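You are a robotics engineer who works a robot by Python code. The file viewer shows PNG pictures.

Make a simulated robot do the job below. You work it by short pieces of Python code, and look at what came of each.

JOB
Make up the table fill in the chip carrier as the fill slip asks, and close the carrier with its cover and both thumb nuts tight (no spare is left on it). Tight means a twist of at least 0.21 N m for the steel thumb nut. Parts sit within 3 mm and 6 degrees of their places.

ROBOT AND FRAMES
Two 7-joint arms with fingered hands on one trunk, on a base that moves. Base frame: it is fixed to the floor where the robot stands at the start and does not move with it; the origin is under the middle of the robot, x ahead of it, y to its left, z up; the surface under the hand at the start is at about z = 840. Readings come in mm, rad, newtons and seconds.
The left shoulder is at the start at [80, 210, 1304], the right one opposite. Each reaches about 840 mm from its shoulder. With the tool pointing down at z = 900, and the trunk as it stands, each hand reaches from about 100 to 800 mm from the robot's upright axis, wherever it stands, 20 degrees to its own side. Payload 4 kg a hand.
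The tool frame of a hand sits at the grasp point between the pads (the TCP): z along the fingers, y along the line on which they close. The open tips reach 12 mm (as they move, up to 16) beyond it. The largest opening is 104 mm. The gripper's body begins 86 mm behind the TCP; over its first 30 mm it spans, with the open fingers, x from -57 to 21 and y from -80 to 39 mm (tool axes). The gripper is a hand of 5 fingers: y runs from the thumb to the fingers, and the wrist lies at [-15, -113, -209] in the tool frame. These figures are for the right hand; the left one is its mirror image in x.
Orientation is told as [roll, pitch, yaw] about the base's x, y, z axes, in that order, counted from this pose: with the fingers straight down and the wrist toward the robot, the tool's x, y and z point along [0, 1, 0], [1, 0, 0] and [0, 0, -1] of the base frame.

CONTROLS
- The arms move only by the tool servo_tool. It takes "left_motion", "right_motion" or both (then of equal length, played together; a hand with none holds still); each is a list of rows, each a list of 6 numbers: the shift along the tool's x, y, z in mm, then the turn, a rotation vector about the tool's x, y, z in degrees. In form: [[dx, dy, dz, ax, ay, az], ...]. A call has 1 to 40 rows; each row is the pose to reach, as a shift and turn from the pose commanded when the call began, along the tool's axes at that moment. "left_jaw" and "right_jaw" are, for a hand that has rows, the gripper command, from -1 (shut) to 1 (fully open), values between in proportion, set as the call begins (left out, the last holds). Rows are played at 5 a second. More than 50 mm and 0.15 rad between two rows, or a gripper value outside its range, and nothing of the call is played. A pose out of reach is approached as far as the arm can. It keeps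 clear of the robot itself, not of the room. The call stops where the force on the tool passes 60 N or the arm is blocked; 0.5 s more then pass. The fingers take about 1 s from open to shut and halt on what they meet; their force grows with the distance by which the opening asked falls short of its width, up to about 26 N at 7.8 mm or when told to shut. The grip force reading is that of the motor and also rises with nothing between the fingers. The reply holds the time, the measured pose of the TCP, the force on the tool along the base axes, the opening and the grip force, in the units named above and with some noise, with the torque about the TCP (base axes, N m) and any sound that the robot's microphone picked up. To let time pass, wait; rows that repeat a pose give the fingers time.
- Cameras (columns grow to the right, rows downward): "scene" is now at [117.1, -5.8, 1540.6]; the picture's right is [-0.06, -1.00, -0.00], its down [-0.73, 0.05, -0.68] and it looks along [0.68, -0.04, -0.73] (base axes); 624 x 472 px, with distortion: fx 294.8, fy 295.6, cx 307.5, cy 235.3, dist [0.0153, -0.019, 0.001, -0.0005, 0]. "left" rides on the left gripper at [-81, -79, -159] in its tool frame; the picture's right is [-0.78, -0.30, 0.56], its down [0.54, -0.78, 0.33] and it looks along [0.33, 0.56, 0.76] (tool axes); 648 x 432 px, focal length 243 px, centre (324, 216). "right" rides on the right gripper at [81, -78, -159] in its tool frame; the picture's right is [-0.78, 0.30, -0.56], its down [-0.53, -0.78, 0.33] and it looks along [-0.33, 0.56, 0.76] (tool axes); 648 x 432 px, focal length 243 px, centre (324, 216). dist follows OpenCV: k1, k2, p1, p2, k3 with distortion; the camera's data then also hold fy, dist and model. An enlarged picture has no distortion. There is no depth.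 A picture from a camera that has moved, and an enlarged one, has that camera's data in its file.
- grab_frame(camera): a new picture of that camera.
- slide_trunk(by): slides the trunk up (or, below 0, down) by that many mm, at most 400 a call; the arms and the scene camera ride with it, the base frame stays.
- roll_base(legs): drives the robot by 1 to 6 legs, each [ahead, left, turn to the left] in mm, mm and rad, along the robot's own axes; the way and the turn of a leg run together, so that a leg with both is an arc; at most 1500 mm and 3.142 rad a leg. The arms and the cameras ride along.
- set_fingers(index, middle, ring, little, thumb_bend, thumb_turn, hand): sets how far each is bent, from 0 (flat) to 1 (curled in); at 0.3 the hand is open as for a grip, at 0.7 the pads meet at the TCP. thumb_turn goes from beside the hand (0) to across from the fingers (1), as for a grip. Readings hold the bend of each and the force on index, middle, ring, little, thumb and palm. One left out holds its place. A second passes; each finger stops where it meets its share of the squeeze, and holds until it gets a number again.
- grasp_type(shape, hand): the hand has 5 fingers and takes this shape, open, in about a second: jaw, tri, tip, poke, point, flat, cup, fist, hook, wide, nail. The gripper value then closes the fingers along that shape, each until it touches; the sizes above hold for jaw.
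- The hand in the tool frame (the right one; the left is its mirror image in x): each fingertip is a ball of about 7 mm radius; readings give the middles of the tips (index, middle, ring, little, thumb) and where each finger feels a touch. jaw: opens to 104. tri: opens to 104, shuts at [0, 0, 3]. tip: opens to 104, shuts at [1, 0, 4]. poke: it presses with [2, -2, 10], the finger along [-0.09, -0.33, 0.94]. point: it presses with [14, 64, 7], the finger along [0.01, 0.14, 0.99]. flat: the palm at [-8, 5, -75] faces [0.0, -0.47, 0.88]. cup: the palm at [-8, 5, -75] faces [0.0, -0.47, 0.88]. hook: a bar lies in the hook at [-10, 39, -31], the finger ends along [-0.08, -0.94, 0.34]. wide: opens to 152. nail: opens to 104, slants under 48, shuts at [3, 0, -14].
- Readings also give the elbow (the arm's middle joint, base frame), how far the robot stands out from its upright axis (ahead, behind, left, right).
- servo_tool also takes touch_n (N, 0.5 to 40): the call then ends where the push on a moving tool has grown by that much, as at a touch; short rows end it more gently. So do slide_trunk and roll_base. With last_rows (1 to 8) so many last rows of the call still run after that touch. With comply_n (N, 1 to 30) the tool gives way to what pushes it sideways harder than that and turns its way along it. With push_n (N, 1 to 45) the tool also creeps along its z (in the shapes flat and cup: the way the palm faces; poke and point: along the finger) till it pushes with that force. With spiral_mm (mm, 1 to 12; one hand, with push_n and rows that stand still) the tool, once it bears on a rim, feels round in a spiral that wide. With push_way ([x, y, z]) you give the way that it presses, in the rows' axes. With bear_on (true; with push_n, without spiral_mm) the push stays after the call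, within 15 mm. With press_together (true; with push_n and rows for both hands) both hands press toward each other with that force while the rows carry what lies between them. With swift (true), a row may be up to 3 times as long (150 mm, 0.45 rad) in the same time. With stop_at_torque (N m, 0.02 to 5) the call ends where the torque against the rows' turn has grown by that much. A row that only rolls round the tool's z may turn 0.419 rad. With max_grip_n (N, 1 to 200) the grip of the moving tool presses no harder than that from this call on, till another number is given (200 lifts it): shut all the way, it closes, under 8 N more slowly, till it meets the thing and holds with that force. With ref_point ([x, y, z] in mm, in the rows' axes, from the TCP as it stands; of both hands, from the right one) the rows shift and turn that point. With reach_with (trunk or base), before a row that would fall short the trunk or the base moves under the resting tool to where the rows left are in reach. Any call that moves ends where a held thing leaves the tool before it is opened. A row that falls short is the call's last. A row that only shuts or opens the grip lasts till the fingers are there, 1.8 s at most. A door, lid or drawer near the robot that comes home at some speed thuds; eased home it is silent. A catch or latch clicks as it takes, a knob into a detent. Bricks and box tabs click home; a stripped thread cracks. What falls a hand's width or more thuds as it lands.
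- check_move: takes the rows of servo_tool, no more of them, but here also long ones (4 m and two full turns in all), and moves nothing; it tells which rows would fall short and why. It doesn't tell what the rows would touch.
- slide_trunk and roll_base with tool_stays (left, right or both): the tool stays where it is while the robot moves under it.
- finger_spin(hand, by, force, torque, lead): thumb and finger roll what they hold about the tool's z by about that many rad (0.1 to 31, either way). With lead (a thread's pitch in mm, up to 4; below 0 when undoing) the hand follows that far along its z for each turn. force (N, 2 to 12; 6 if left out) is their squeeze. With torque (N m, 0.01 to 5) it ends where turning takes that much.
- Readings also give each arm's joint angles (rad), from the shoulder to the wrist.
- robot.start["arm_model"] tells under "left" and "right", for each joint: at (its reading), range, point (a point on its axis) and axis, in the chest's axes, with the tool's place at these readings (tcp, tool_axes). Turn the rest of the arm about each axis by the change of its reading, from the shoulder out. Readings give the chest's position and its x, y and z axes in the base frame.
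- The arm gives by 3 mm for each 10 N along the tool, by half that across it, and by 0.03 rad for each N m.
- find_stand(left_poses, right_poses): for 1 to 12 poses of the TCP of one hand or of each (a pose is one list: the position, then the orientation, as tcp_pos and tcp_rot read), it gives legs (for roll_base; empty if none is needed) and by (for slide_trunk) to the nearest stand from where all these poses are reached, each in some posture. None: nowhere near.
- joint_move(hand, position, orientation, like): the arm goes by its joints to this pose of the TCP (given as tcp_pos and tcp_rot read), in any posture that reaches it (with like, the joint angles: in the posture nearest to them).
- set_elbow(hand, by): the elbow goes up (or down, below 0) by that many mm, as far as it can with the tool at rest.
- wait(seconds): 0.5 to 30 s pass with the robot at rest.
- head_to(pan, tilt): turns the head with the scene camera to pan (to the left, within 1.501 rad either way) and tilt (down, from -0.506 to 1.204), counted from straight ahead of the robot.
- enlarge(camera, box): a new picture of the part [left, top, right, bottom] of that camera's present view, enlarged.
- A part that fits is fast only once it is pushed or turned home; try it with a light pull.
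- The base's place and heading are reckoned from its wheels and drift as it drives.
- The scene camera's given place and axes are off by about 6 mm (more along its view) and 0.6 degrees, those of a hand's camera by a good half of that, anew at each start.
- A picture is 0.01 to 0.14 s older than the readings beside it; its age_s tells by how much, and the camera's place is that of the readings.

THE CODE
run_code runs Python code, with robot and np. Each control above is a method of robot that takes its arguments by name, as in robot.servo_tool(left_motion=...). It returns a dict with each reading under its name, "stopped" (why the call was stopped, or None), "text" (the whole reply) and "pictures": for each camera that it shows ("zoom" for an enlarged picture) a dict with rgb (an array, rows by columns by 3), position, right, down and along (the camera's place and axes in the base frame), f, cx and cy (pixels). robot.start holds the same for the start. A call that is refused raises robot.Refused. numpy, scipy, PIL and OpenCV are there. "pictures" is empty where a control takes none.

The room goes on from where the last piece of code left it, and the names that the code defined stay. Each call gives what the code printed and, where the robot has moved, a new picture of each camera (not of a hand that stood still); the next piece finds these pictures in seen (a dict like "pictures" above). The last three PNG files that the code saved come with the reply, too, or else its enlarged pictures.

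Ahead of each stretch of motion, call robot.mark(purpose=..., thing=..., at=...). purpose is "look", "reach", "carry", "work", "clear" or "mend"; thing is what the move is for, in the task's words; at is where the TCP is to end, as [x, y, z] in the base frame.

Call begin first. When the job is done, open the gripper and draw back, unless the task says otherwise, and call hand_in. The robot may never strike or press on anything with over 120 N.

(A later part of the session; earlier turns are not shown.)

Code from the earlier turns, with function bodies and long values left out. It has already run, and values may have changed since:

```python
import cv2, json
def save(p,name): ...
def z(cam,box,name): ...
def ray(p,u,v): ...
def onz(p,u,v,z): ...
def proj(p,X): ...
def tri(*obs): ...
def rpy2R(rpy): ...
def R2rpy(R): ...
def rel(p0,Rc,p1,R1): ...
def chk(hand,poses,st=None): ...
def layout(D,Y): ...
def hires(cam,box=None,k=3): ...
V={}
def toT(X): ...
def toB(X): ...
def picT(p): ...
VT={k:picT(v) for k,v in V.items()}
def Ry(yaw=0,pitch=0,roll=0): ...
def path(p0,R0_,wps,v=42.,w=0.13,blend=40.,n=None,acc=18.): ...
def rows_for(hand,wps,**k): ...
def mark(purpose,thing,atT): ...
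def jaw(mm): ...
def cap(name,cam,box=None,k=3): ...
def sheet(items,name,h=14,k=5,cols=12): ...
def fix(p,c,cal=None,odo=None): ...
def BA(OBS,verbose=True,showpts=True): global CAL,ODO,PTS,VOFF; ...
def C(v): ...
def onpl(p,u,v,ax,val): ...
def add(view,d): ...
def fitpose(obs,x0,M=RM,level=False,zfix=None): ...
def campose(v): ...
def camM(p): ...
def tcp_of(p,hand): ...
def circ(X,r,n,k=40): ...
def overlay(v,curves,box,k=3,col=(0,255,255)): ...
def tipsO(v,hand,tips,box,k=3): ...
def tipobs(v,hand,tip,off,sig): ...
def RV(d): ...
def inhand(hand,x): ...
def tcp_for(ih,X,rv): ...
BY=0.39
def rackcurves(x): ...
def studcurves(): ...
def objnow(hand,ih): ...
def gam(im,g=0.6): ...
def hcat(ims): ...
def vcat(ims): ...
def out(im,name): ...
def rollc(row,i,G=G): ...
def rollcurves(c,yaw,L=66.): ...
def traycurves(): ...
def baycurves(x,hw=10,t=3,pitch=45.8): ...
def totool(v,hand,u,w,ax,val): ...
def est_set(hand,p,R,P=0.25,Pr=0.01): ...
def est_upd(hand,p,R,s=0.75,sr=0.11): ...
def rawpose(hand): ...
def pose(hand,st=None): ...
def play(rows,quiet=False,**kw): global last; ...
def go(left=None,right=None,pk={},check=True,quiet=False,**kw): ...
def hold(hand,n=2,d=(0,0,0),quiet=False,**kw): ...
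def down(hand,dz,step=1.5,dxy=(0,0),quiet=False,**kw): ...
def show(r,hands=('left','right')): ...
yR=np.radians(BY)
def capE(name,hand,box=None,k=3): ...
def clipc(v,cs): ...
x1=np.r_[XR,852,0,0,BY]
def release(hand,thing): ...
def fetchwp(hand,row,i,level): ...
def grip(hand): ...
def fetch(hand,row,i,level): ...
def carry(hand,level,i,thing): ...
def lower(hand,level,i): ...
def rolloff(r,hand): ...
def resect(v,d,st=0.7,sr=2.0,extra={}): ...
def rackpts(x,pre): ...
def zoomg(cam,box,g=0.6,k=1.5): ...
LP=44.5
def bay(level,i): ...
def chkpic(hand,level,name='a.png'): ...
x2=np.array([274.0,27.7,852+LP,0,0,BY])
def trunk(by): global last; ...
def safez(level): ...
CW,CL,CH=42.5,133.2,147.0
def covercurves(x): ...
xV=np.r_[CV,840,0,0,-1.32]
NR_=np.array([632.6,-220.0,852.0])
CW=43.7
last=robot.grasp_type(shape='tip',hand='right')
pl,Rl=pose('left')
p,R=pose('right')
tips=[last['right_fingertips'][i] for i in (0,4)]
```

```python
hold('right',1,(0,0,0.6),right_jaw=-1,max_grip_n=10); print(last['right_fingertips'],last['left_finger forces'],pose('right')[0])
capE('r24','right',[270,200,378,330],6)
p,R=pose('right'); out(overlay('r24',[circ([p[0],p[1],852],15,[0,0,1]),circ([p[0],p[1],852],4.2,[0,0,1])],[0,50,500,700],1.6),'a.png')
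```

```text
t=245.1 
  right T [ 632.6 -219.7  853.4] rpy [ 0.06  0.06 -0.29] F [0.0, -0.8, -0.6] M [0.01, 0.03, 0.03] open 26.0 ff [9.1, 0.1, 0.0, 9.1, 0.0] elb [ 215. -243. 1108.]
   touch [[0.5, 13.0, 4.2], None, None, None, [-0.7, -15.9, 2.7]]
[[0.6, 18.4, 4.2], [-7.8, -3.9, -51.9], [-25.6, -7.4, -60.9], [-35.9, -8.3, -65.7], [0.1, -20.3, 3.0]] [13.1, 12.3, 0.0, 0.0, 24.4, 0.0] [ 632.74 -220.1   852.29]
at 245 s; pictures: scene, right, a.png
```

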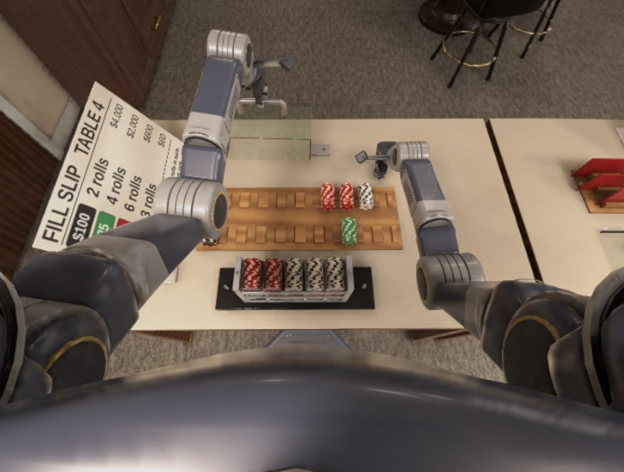

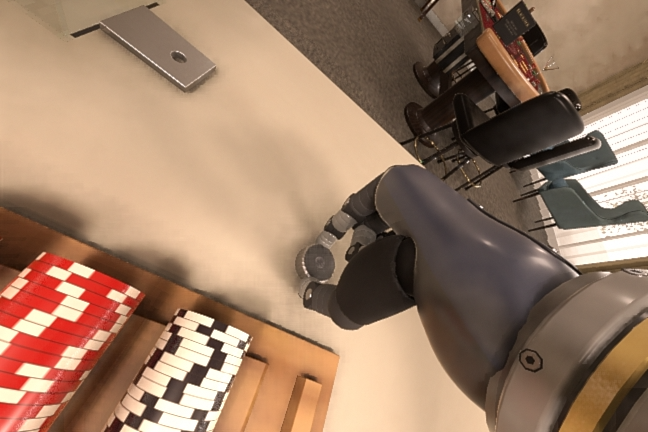

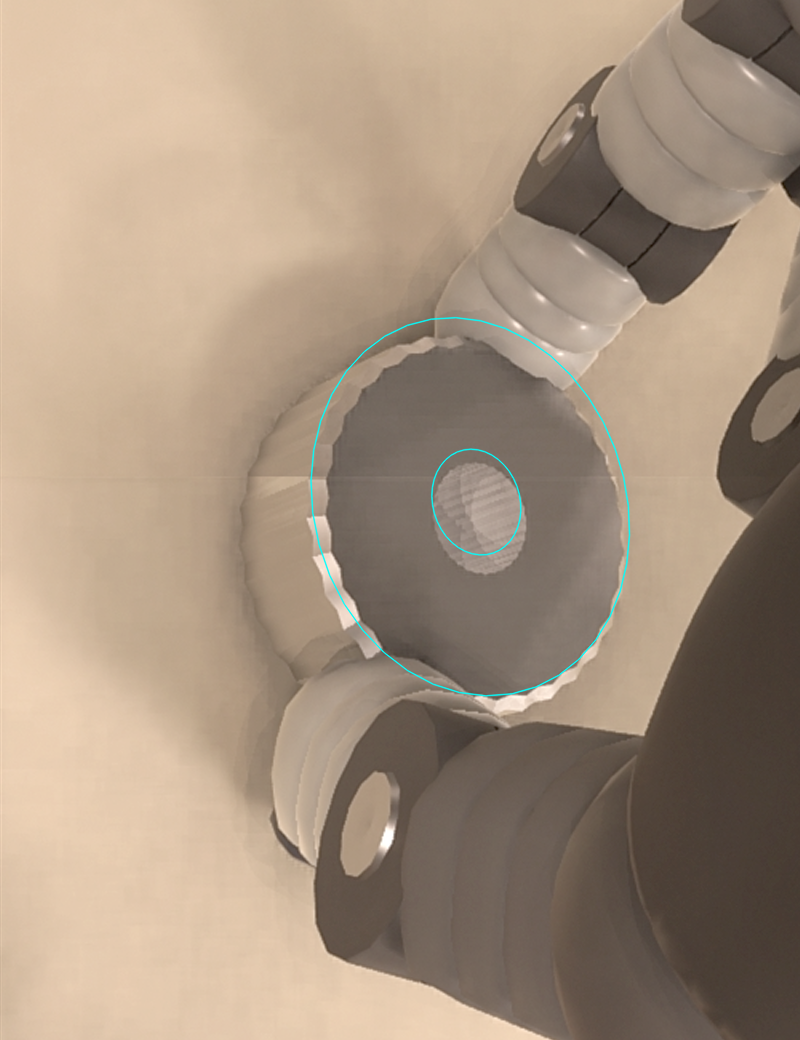

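```python
pl,Rl=pose('left'); pr,Rr=pose('right'); zc=pl[2]-840; print(pl,zc)
mark('carry','cover',[274.5,27,852+zc])
go(left=[([pl[0],pl[1],pl[2]+90],Rl,50),([480,60,1000+zc+20],Ry(yR*0),80),([274.5,26,1000+zc+16],Ry(yR),15),([274.5,26,1000+zc],Ry(yR))],
   right=[([pr[0],pr[1],940],Rr,40),([345,-258,1010],Ry(0))],pk=dict(v=28,acc=6))
print(last['left_fingertips'])
save(cap('s25','scene',[185,200,405,325],5),'a.png')
save(capE('l25','left',[230,130,648,420],3),'b.png')
save(capE('r25','right',[0,100,280,420],3),'c.png')
```

```text
[ 725.65  118.57 1028.54] 188.53945352625374
t=251.5 
  left T [ 274.8   28.8 1186.7] rpy [ 0.06 -0.17  0.52] F [0.4, -0.8, -7.7] M [0.07, 0.0, 0.0] open 4.5 ff [13.2, 12.2, 0.0, 23.3, 0.0] elb [  26.   46. 1129.]
   touch [[-12.4, 3.3, 0.0], [4.8, 7.2, 0.8], None, None, [-3.9, -7.0, -1.8]]
  right T [ 343.9 -259.1 1010.9] rpy [ 0.11 -0.06  0.06] F [-0.4, -0.1, -0.8] M [0.01, 0.0, 0.01] open 25.9 ff [9.2, 0.0, 0.0, 9.2, 0.0] elb [ -19. -159. 1095.]
   touch [[0.6, 13.8, 4.0], None, None, None, [1.3, -16.0, 2.9]]
[[-13.6, 7.2, 3.0], [4.8, 10.0, 3.1], [24.5, -4.0, -66.2], [36.5, -5.3, -71.4], [-3.2, -10.7, 2.2]]
at 251 s; pictures: scene, right, left, a.png, b.png, c.png
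```

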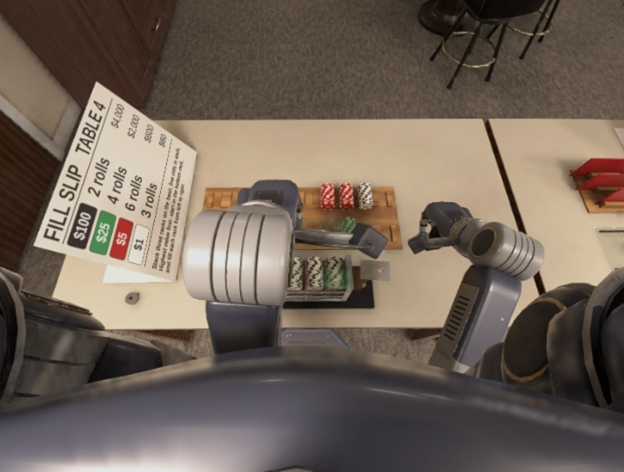

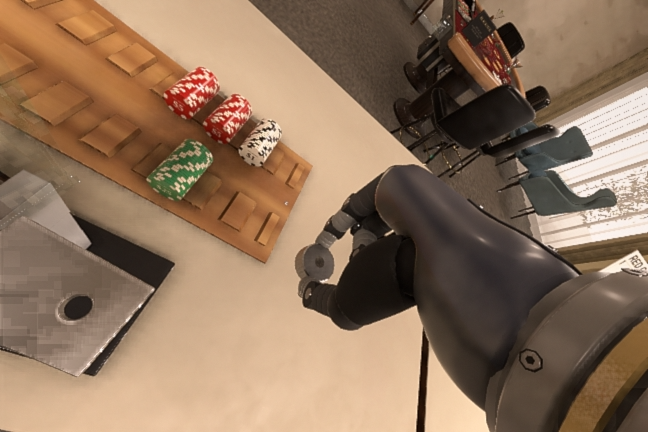

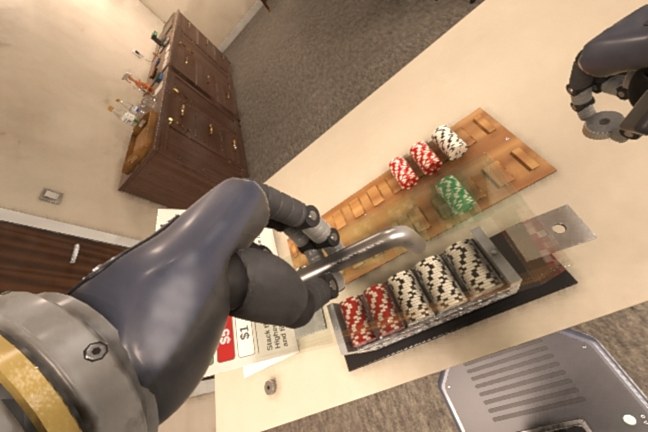

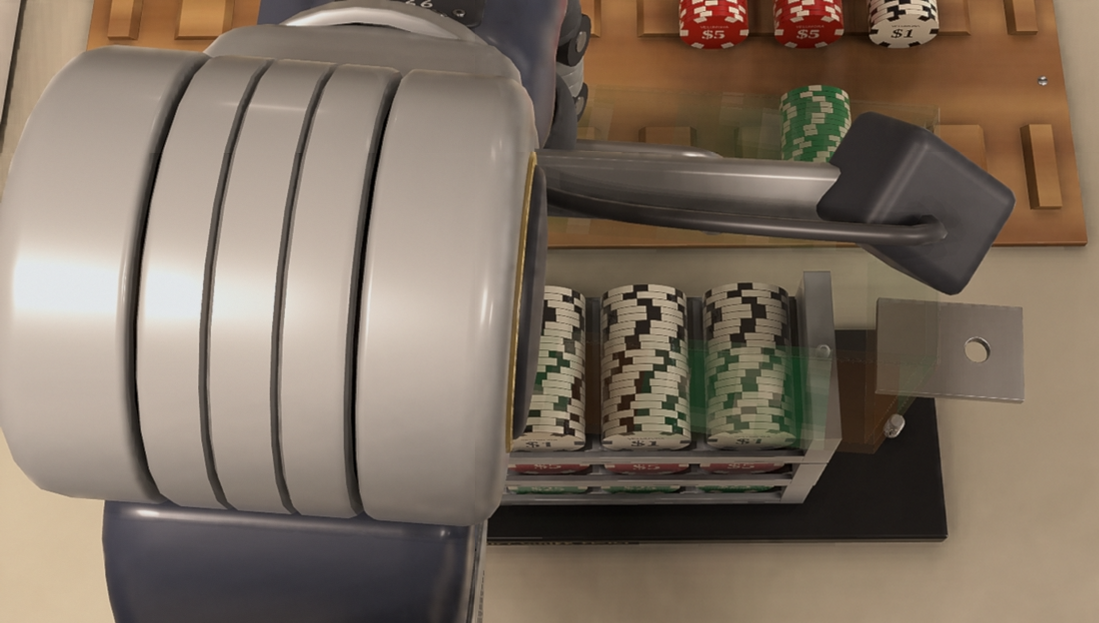

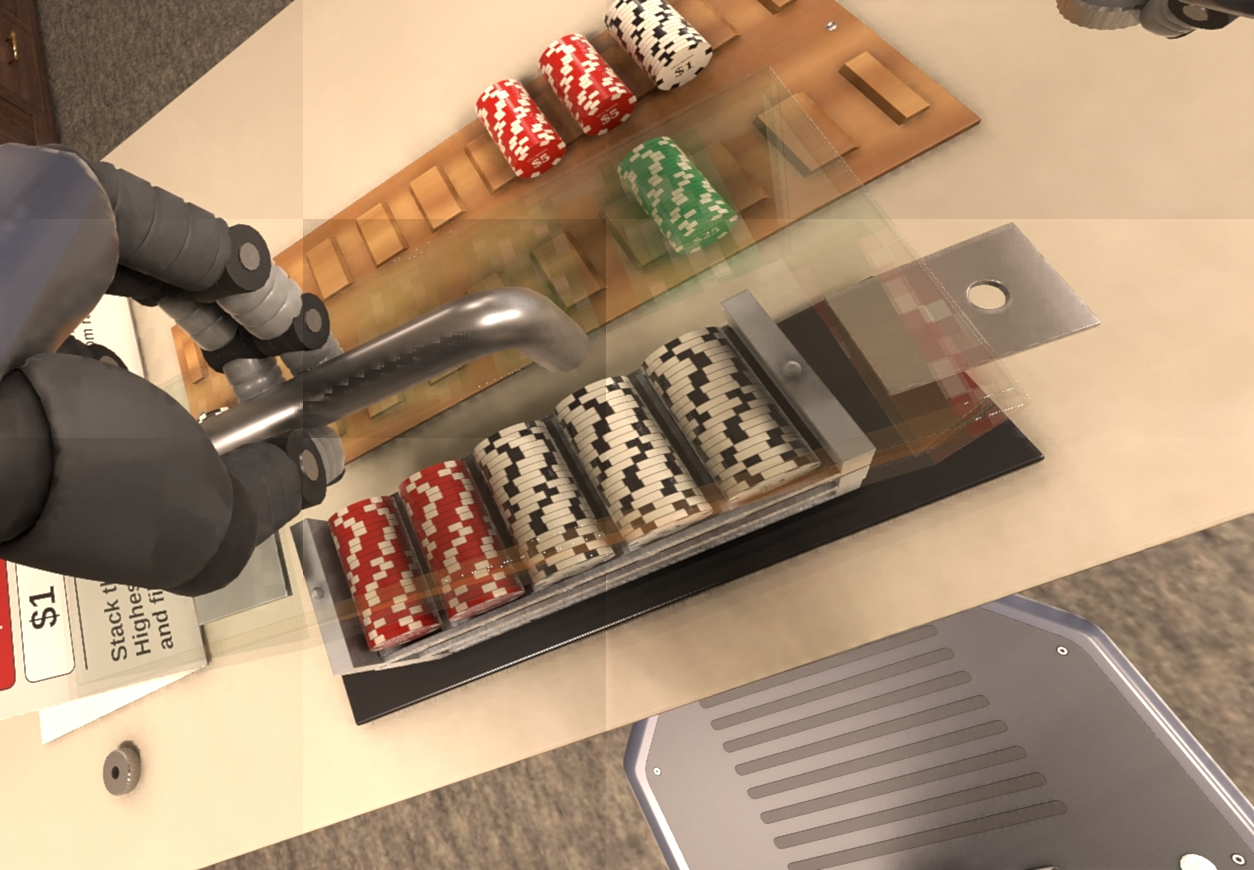

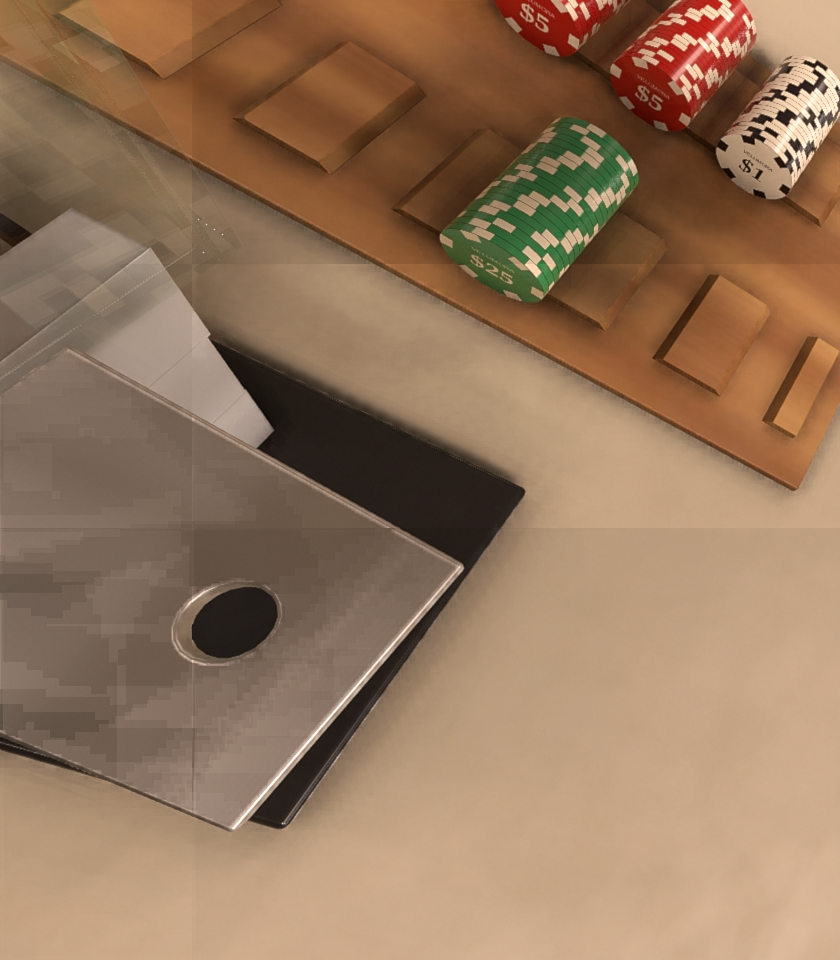

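```python
x3=np.array([274.7,27.4,852+2*LP,0,0,BY]); E1={**rackpts(x1,'1'),**rackpts(x2,'2'),**rackpts(x3,'3')}
resect('s25',{'bNR':(946,540),'trNR':(1086,243),'stR':(894,423),'3FR':(831,271),'3FR2':(804,271),'3NR':(841,438),'1NRb':(802,502)},extra=E1)
resect('l25',{'bNL':(357,723),'bNR':(1043,458),'trNR':(980,120),'3FR':(747,290),'3FR2':(722,302),'3NR':(875,449),'3FL':(289,524),'3NL':(333,674)},extra=E1)
resect('r25',{'bFR':(524,489),'bNR':(283,828),'trNR':(797,488),'3FR':(150,247),'3FR2':(71,208),'1FRb':(273,431)},extra=E1)
TW,TO_,TI,TZ=19.8,194.6,133.7,5.7
CM=dict(hR=(0,-175,TZ),hL=(0,175,TZ),RFO=(TW,-TO_,TZ),RNO=(-TW,-TO_,TZ),RFI=(TW,-TI,TZ),RNI=(-TW,-TI,TZ),LNI=(-TW,TI,TZ),LNO=(-TW,TO_,TZ),LFI=(TW,TI,TZ),LFO=(TW,TO_,TZ),
        TFR=(CW,-CL,CH),TNR=(-CW,-CL,CH))
ob=dict(s25=dict(hR=(977,349),RFO=(1022,306),RNO=(1024,399),RFI=(877,298),RNI=(876,390)),
 l25=dict(hR=(988,294),RFO=(1013,223),RNO=(1099,322),RNI=(893,393),RFI=(828,296),LNI=(289,594),TFR=(770,65),TNR=(1030,402)),
 r25=dict(hR=(227,622),RFO=(463,567),RNO=(234,830),RFI=(69,349)))
xv=fitpose(ob,[274,28,1000,0,0,0],M=CM); print(pose('left')[0],inhand('left',xv)[0])
out(overlay('l25',clipc('l25',covercurves(xv)+rackcurves(x3)[:4]),[100,0,1200,760],1.6),'a.png')
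out(overlay('r25',clipc('r25',covercurves(xv)+rackcurves(x3)[:4]),[0,0,600,900],1.3),'b.png')
```

```text
s25 off [-0.5   0.07  0.02  0.42 -0.33 -1.99] res [ 0.9 -3.7  0.6  0.6  2.4 -1.6 -1.6  0.3 -1.7  0.4 -0.2  0.6 -0.3  0.8]
l25 off [-1.59  0.44  1.1  -0.87  0.16 -5.24] res [ 0.3 -0.6  0.9 -0.7  2.1  0.2 -1.  -0.6 -3.1  1.4 -1.9 -0.6  0.5  1.6
  0.6  0.5]
r25 off [-0.17 -0.29  0.92  0.37 -0.4   1.18] res [-0.2  1.8  1.1 -0.6 -0.6  1.1 -0.1  0.1  0.2 -0.2 -0.9 -1.2]
   s25 {'hR': (0.6, 8.1), 'RFO': (3.4, 9.1), 'RNO': (1.6, 9.7), 'RFI': (1.8, 4.3), 'RNI': (-0.3, 5.2)}
   l25 {'hR': (-3.1, 0.8), 'RFO': (-1.3, -1.7), 'RNO': (0.8, -0.1), 'RNI': (-6.5, 0.2), 'RFI': (-7.3, 0.4), 'LNI': (-3.4, -0.2), 'TFR': (1.4, 5.1), 'TNR': (-1.3, -0.7)}
   r25 {'hR': (1.0, -0.9), 'RFO': (2.0, 0.7), 'RNO': (2.7, 2.7), 'RFI': (-5.7, -5.6)}
pose [ 282.6    19.86 1004.48   -0.86   -2.94   -5.4 ] ± [0.26 0.11 0.4  0.09 0.09 0.08]
[ 274.42   26.83 1188.16] [ -7.32   7.72 183.69]
at 251 s; pictures: a.png, b.png
```

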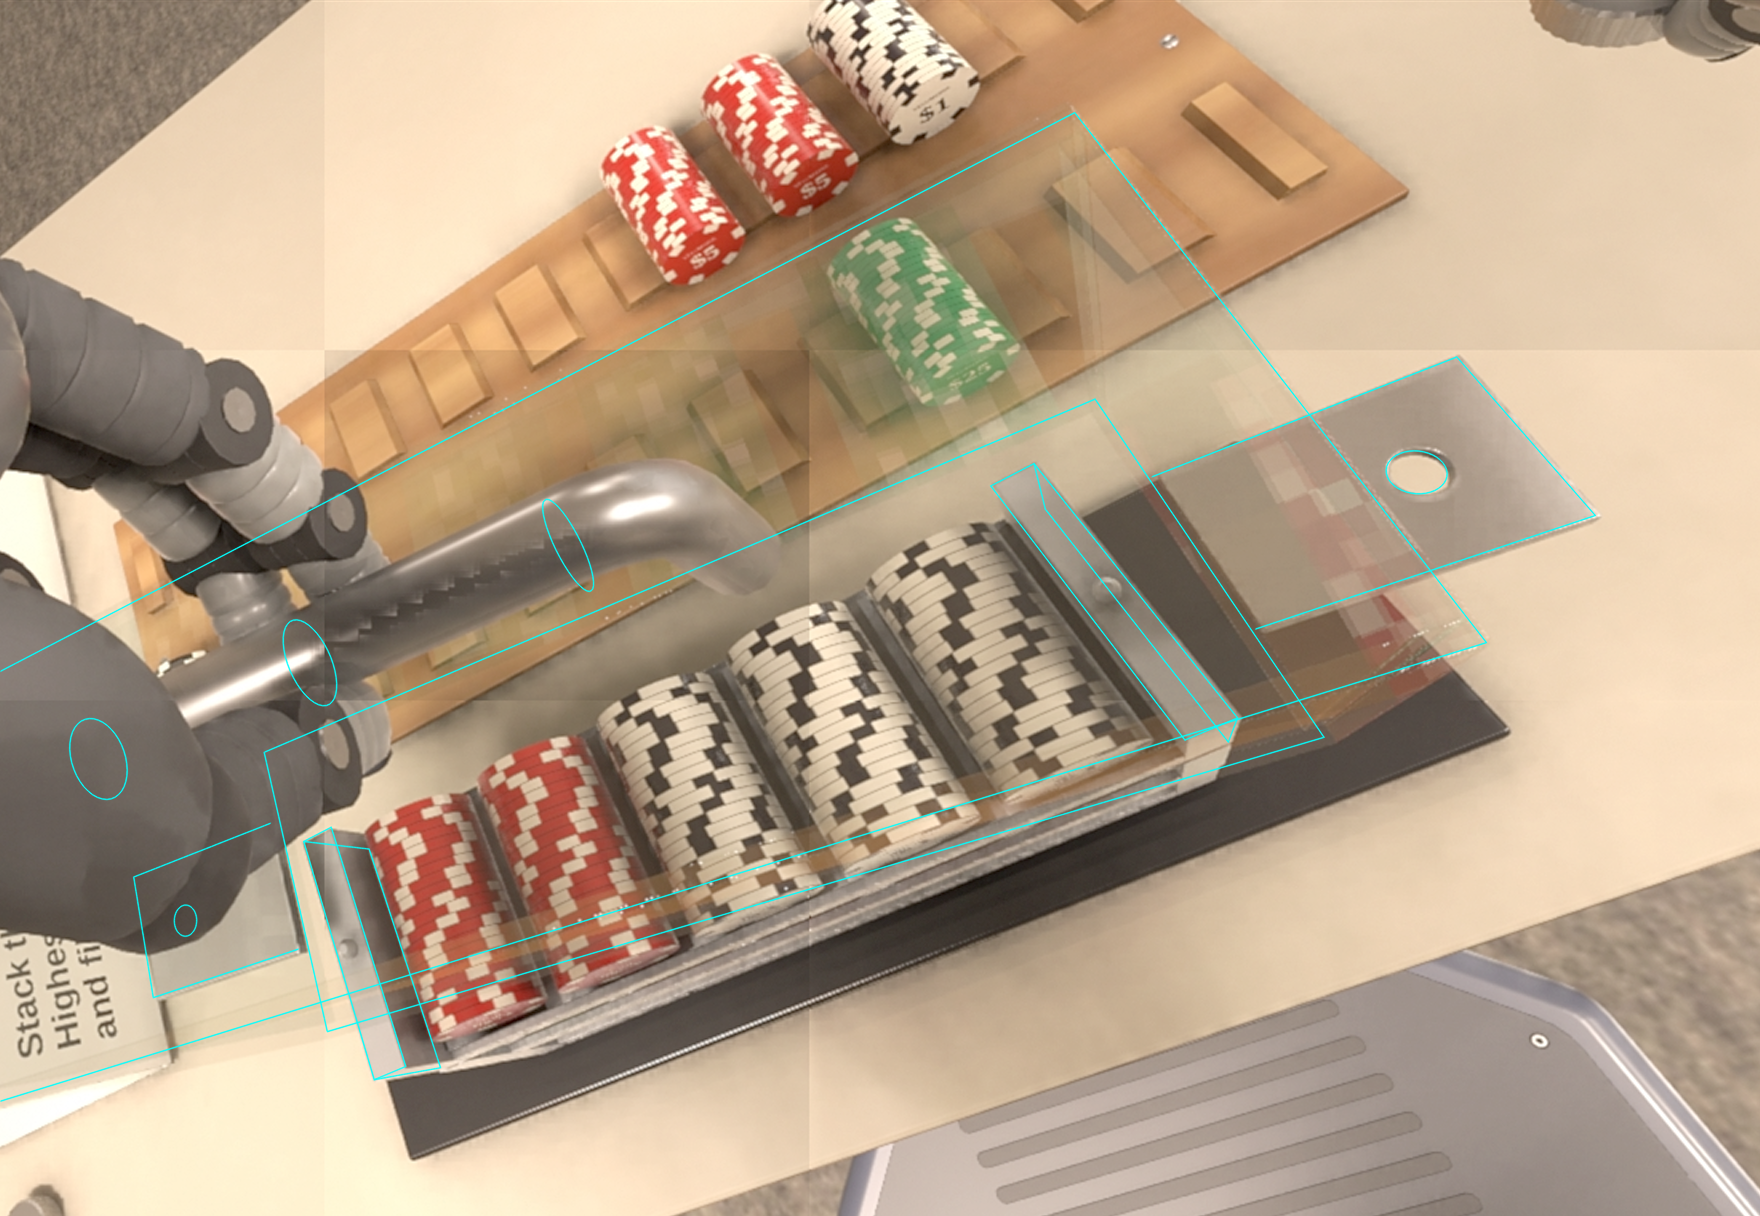

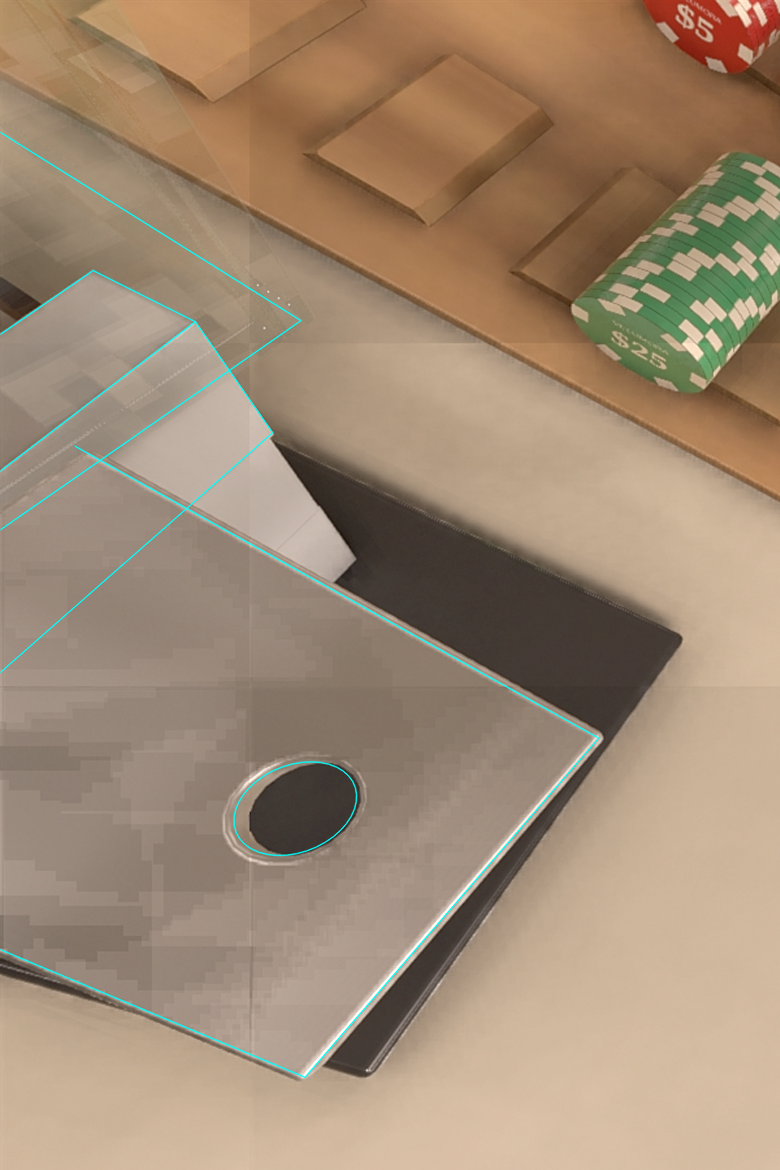

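```python
cap('s26','scene',[185,200,405,325],5); capE('l26','left',[230,130,648,420],3); capE('r26','right',[0,100,280,420],3)
def shift(a,b,uv,h=25):
    A=cv2.cvtColor(VT[a]['rgb'],cv2.COLOR_RGB2GRAY).astype(np.float32); B=cv2.cvtColor(VT[b]['rgb'],cv2.COLOR_RGB2GRAY).astype(np.float32)
    u,v=map(int,uv); T=A[v-h:v+h+1,u-h:u+h+1]; S=B[max(0,v-h-30):v+h+31,max(0,u-h-30):u+h+31]
    m=cv2.matchTemplate(S,T,cv2.TM_CCOEFF_NORMED); _,mx,_,(x,y)=cv2.minMaxLoc(m)
    return (x+max(0,u-h-30)+h-u,y+max(0,v-h-30)+h-v,round(mx,2))
print(shift('s25','s26',(977,349)),shift('s25','s26',(946,540)),shift('l25','l26',(988,294)),shift('l25','l26',(1043,458)),shift('r25','r26',(463,567)),shift('r25','r26',(524,489)))
print(V['s25']['position'],V['s26']['position'],V['s25']['_spread'],V['l25']['_spread'])
```

```text
(0, 0, 1.0) (0, 0, 1.0) (0, 0, 1.0) (0, 0, 1.0) (0, 0, 1.0) (0, 0, 1.0)
[ 407.7   22.9 1587.7] [ 407.7   22.9 1587.7] 0.0 0.0
at 251 s; pictures: 946_zoom.png, 947_zoom.png, 948_zoom.png
```

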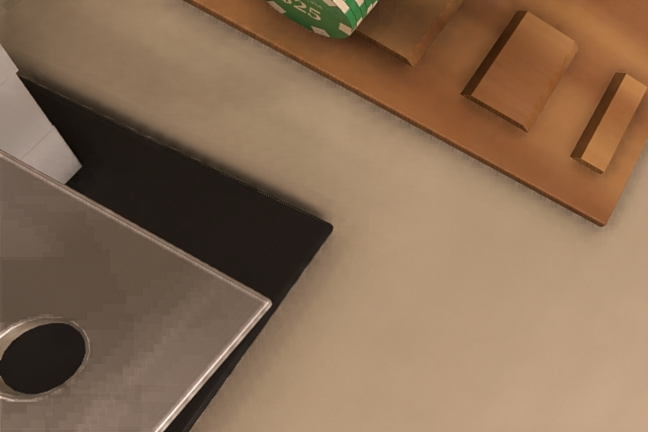

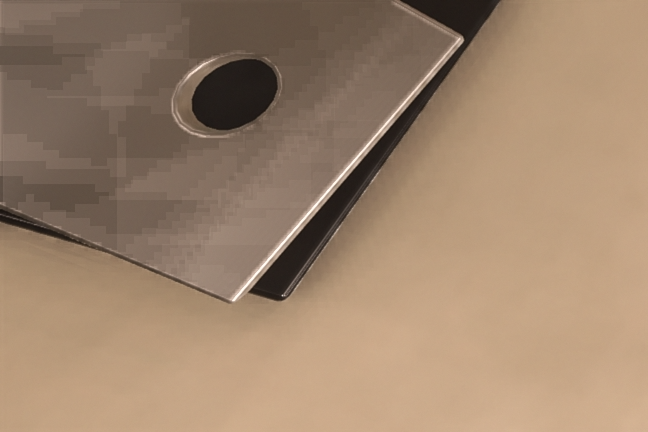

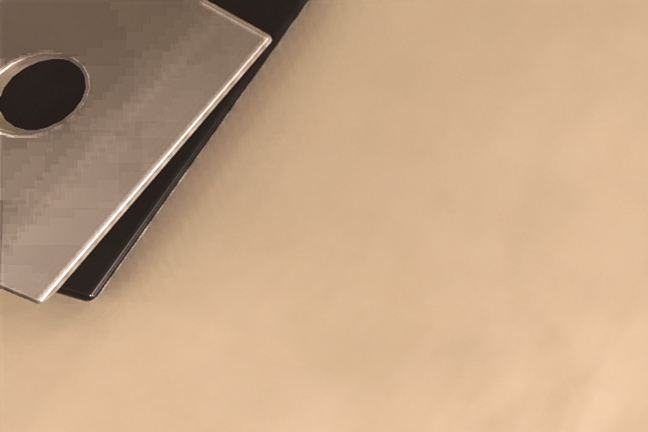

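```python
last=robot.wait(seconds=1.0); show(last,['left']); print(last['left_fingertips'])
cap('s26','scene',[185,200,405,325],5); capE('l26','left',[230,130,648,420],3); capE('r26','right',[0,100,280,420],3)
print(shift('s25','s26',(977,349)),shift('s25','s26',(946,540)),shift('l25','l26',(988,294)),shift('l25','l26',(1043,458)),shift('r25','r26',(463,567)),shift('r25','r26',(524,489)))
save(VT['s26'],'a.png');save(VT['l26'],'b.png');save(VT['r26'],'c.png')
```

```text
t=252.5 
  left T [ 274.6   27.3 1187.3] rpy [-0.11 -0.11  0.52] F [-0.9, -0.4, -8.1] M [-0.06, 0.03, 0.04] open 4.0 ff [7.8, 8.1, 0.0, 19.3, 0.0] elb [  22.   47. 1132.]
   touch [[-5.8, 11.2, -10.9], [10.1, 5.1, -5.8], None, None, [0.2, 0.1, -6.3]]
  > left_mean force: [0.03, -0.15, -7.13]
[[-3.8, 7.2, 3.1], [12.3, 0.7, -0.1], [24.5, -4.0, -66.2], [36.5, -5.3, -71.4], [0.1, -2.0, -0.8]]
(2, -21, 0.4) (0, 0, 1.0) (-27, -30, 0.18) (-6, -1, 0.99) (-30, -30, 0.49) (0, 0, 1.0)
at 252 s; pictures: scene, a.png, b.png, c.png
```

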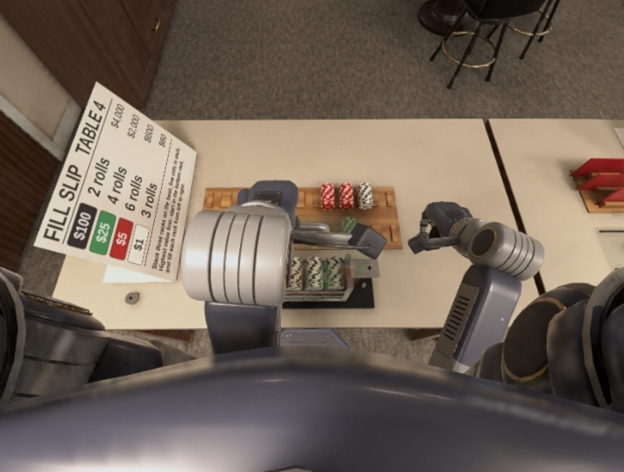

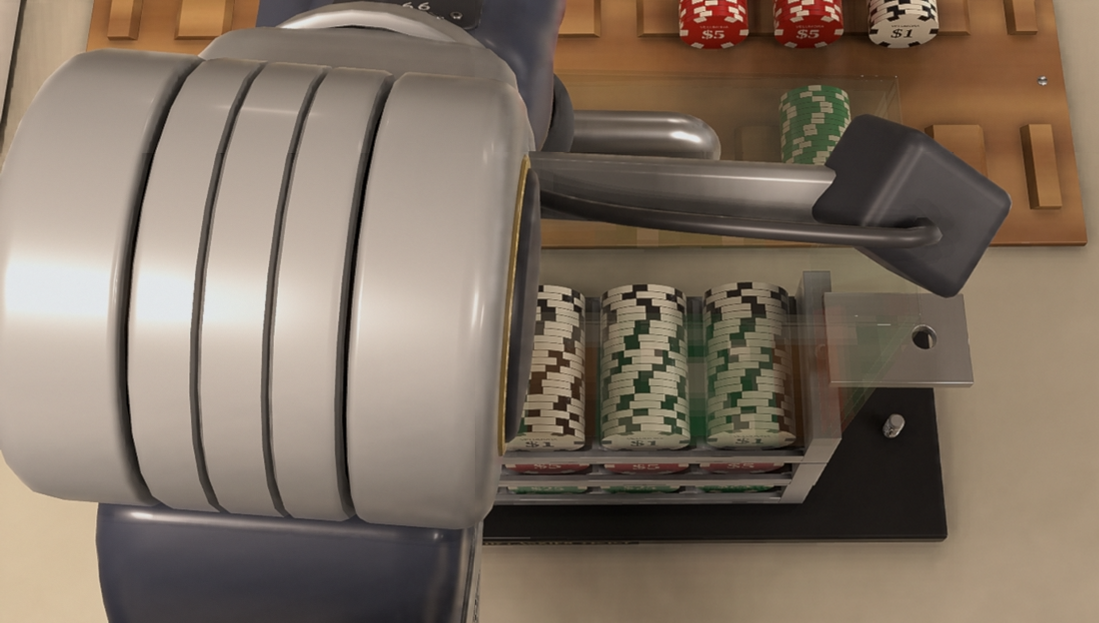

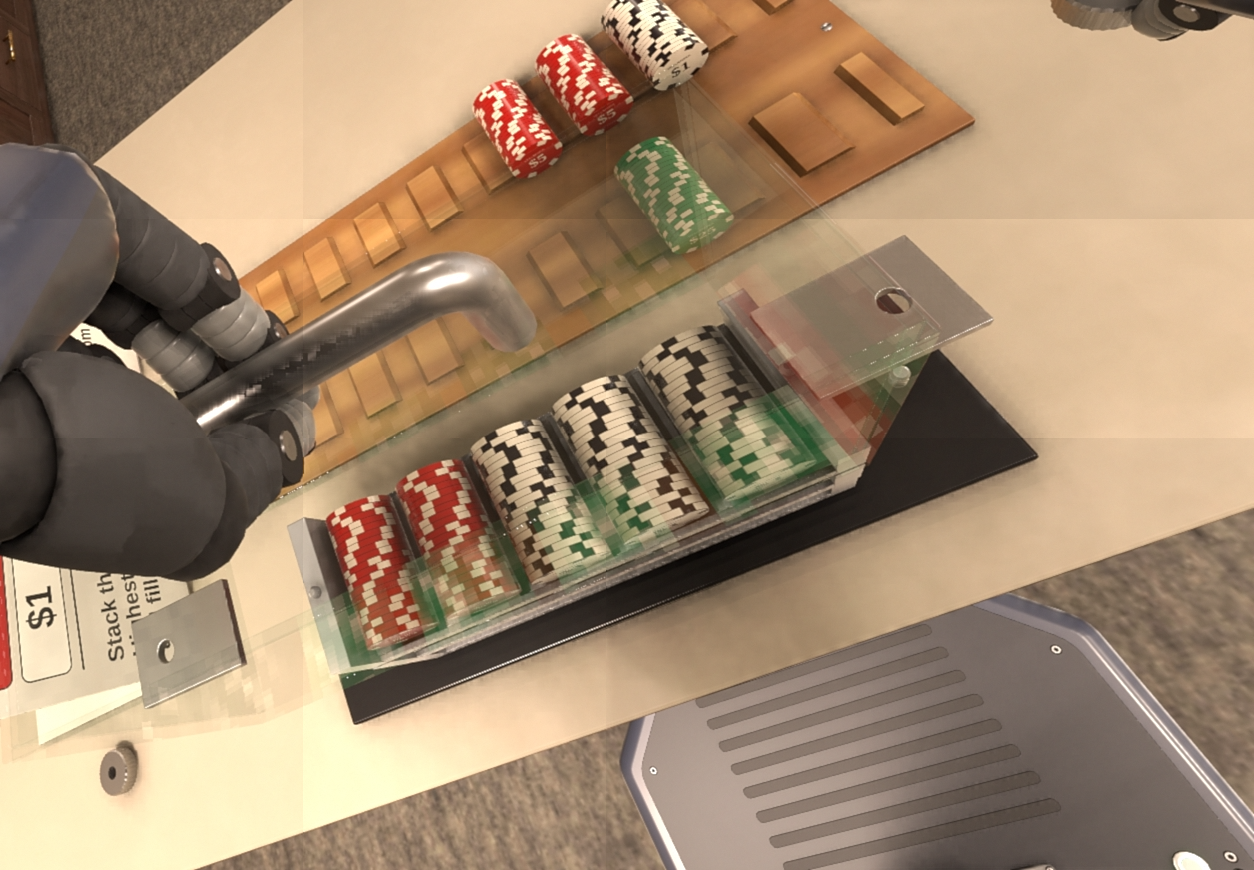

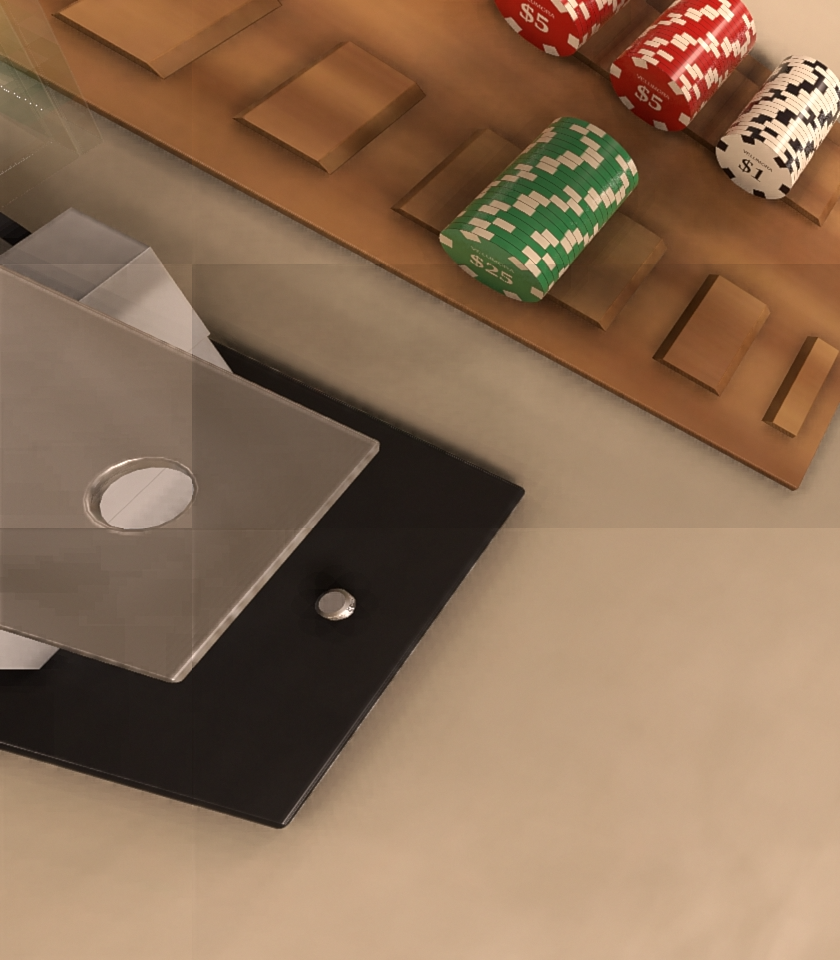

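```python
def tabsnow(tag):
    cap('s'+tag,'scene',[300,230,404,308],6); capE('l'+tag,'left',[230,130,648,420],3); capE('r'+tag,'right',[0,100,280,420],3)
last=robot.wait(seconds=2.5); show(last,['left']); print(last['left_fingertips'])
tabsnow('27')
save(VT['s27'],'a.png');save(VT['l27'],'b.png');save(VT['r27'],'c.png')
```

```text
t=255.0 
  left T [ 274.7   27.3 1187.3] rpy [ 0.   -0.11  0.46] F [-0.4, 0.1, -6.7] M [-0.04, 0.05, 0.01] open 0.0 ff [16.5, 1.4, 0.0, 26.1, 0.0] elb [  22.   47. 1132.]
   touch [[-9.1, 8.3, -11.6], [10.3, 10.5, -10.6], None, None, [0.5, -2.1, -6.2]]
  > left_mean force: [0.03, 0.13, -7.15]
[[-8.8, 5.4, 2.6], [9.4, 0.5, 0.5], [24.5, -4.0, -66.2], [36.5, -5.3, -71.4], [-0.5, -3.3, 1.0]]
at 255 s; pictures: scene, left, a.png, b.png, c.png
```

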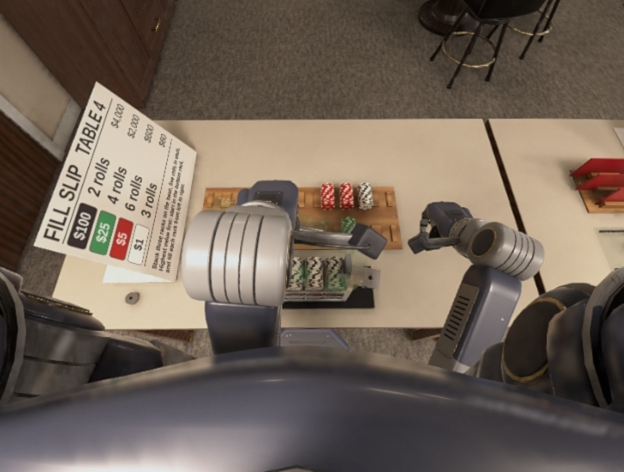

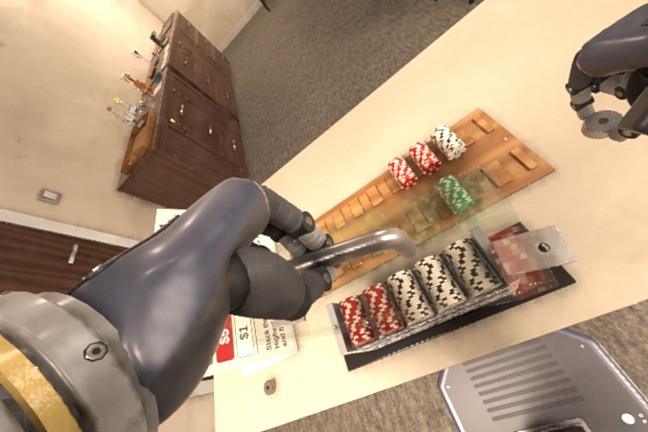

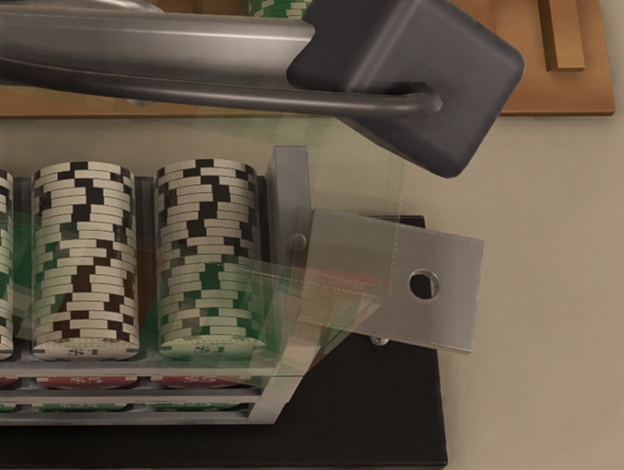

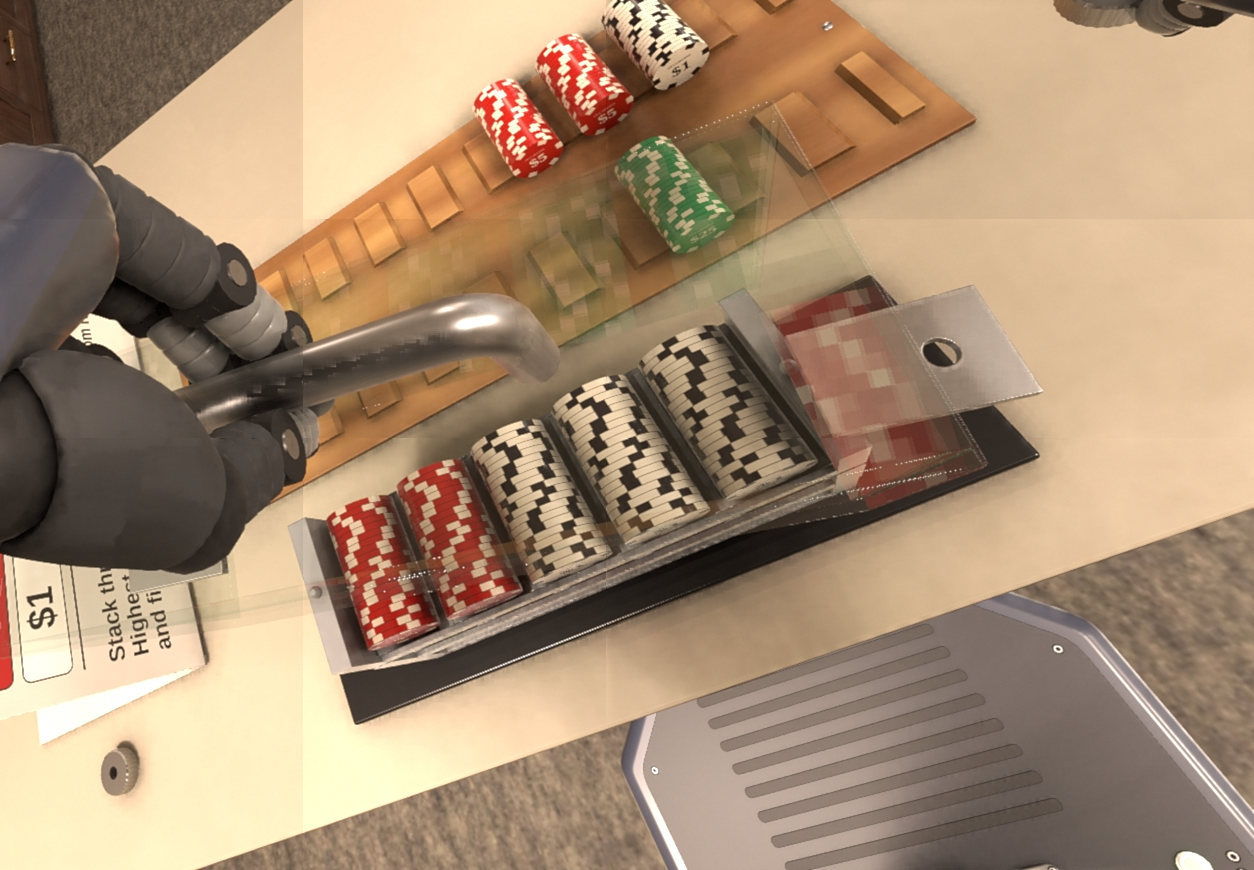

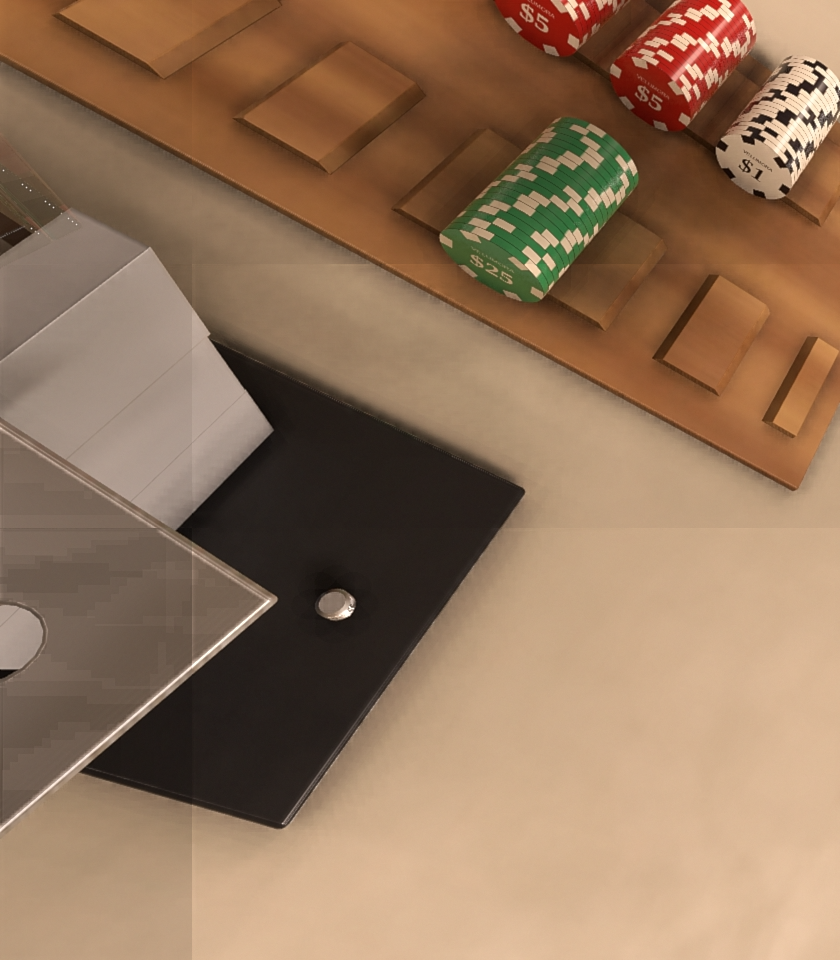

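```python
ims=[]
for k in range(6):
    last=robot.wait(seconds=0.5)
    print(last['clock'],[last['left_fingertips'][i] for i in (0,1,4)],[last['left_finger forces'][i] for i in (0,1,4)],last['left_wrist_force'],last['left_ft_torque'])
    ims.append(zoomg('left',[300,150,640,376],1.0,1.0))
out(vcat([hcat(ims[:3]),hcat(ims[3:])]),'a.png')
```

```text
255.5 [[-8.5, 3.2, 2.8], [8.3, 0.4, -0.3], [-0.9, -3.2, 1.3]] [9.0, 1.1, 28.5] [0.8, 0.7, -6.8] [-0.04, 0.07, 0.01]
256.0 [[-8.5, 3.2, 2.8], [8.3, 0.4, -0.3], [-0.9, -3.2, 1.3]] [9.1, 1.0, 28.5] [-1.2, 0.2, -6.5] [-0.02, 0.06, 0.01]
256.5 [[-8.5, 3.2, 2.8], [8.3, 0.4, -0.3], [-0.3, -2.8, 1.3]] [8.8, 1.2, 28.0] [-0.4, 0.4, -7.2] [-0.05, 0.07, 0.01]
257.0 [[-8.5, 3.2, 2.8], [9.9, 0.2, -0.1], [-0.3, -2.8, 1.3]] [9.1, 1.5, 27.2] [-0.6, -0.6, -7.7] [-0.02, 0.05, -0.01]
257.5 [[-8.5, 3.2, 2.8], [8.3, 0.0, -0.2], [-0.3, -2.8, 1.3]] [8.9, 1.2, 29.2] [-0.4, -0.5, -6.1] [-0.06, 0.05, 0.0]
258.0 [[-8.5, 3.2, 2.8], [9.4, -0.7, 0.1], [-0.3, -2.8, 1.3]] [8.8, 1.5, 28.0] [0.1, 0.1, -6.9] [-0.02, 0.09, 0.01]
at 258 s; pictures: scene, a.png
```

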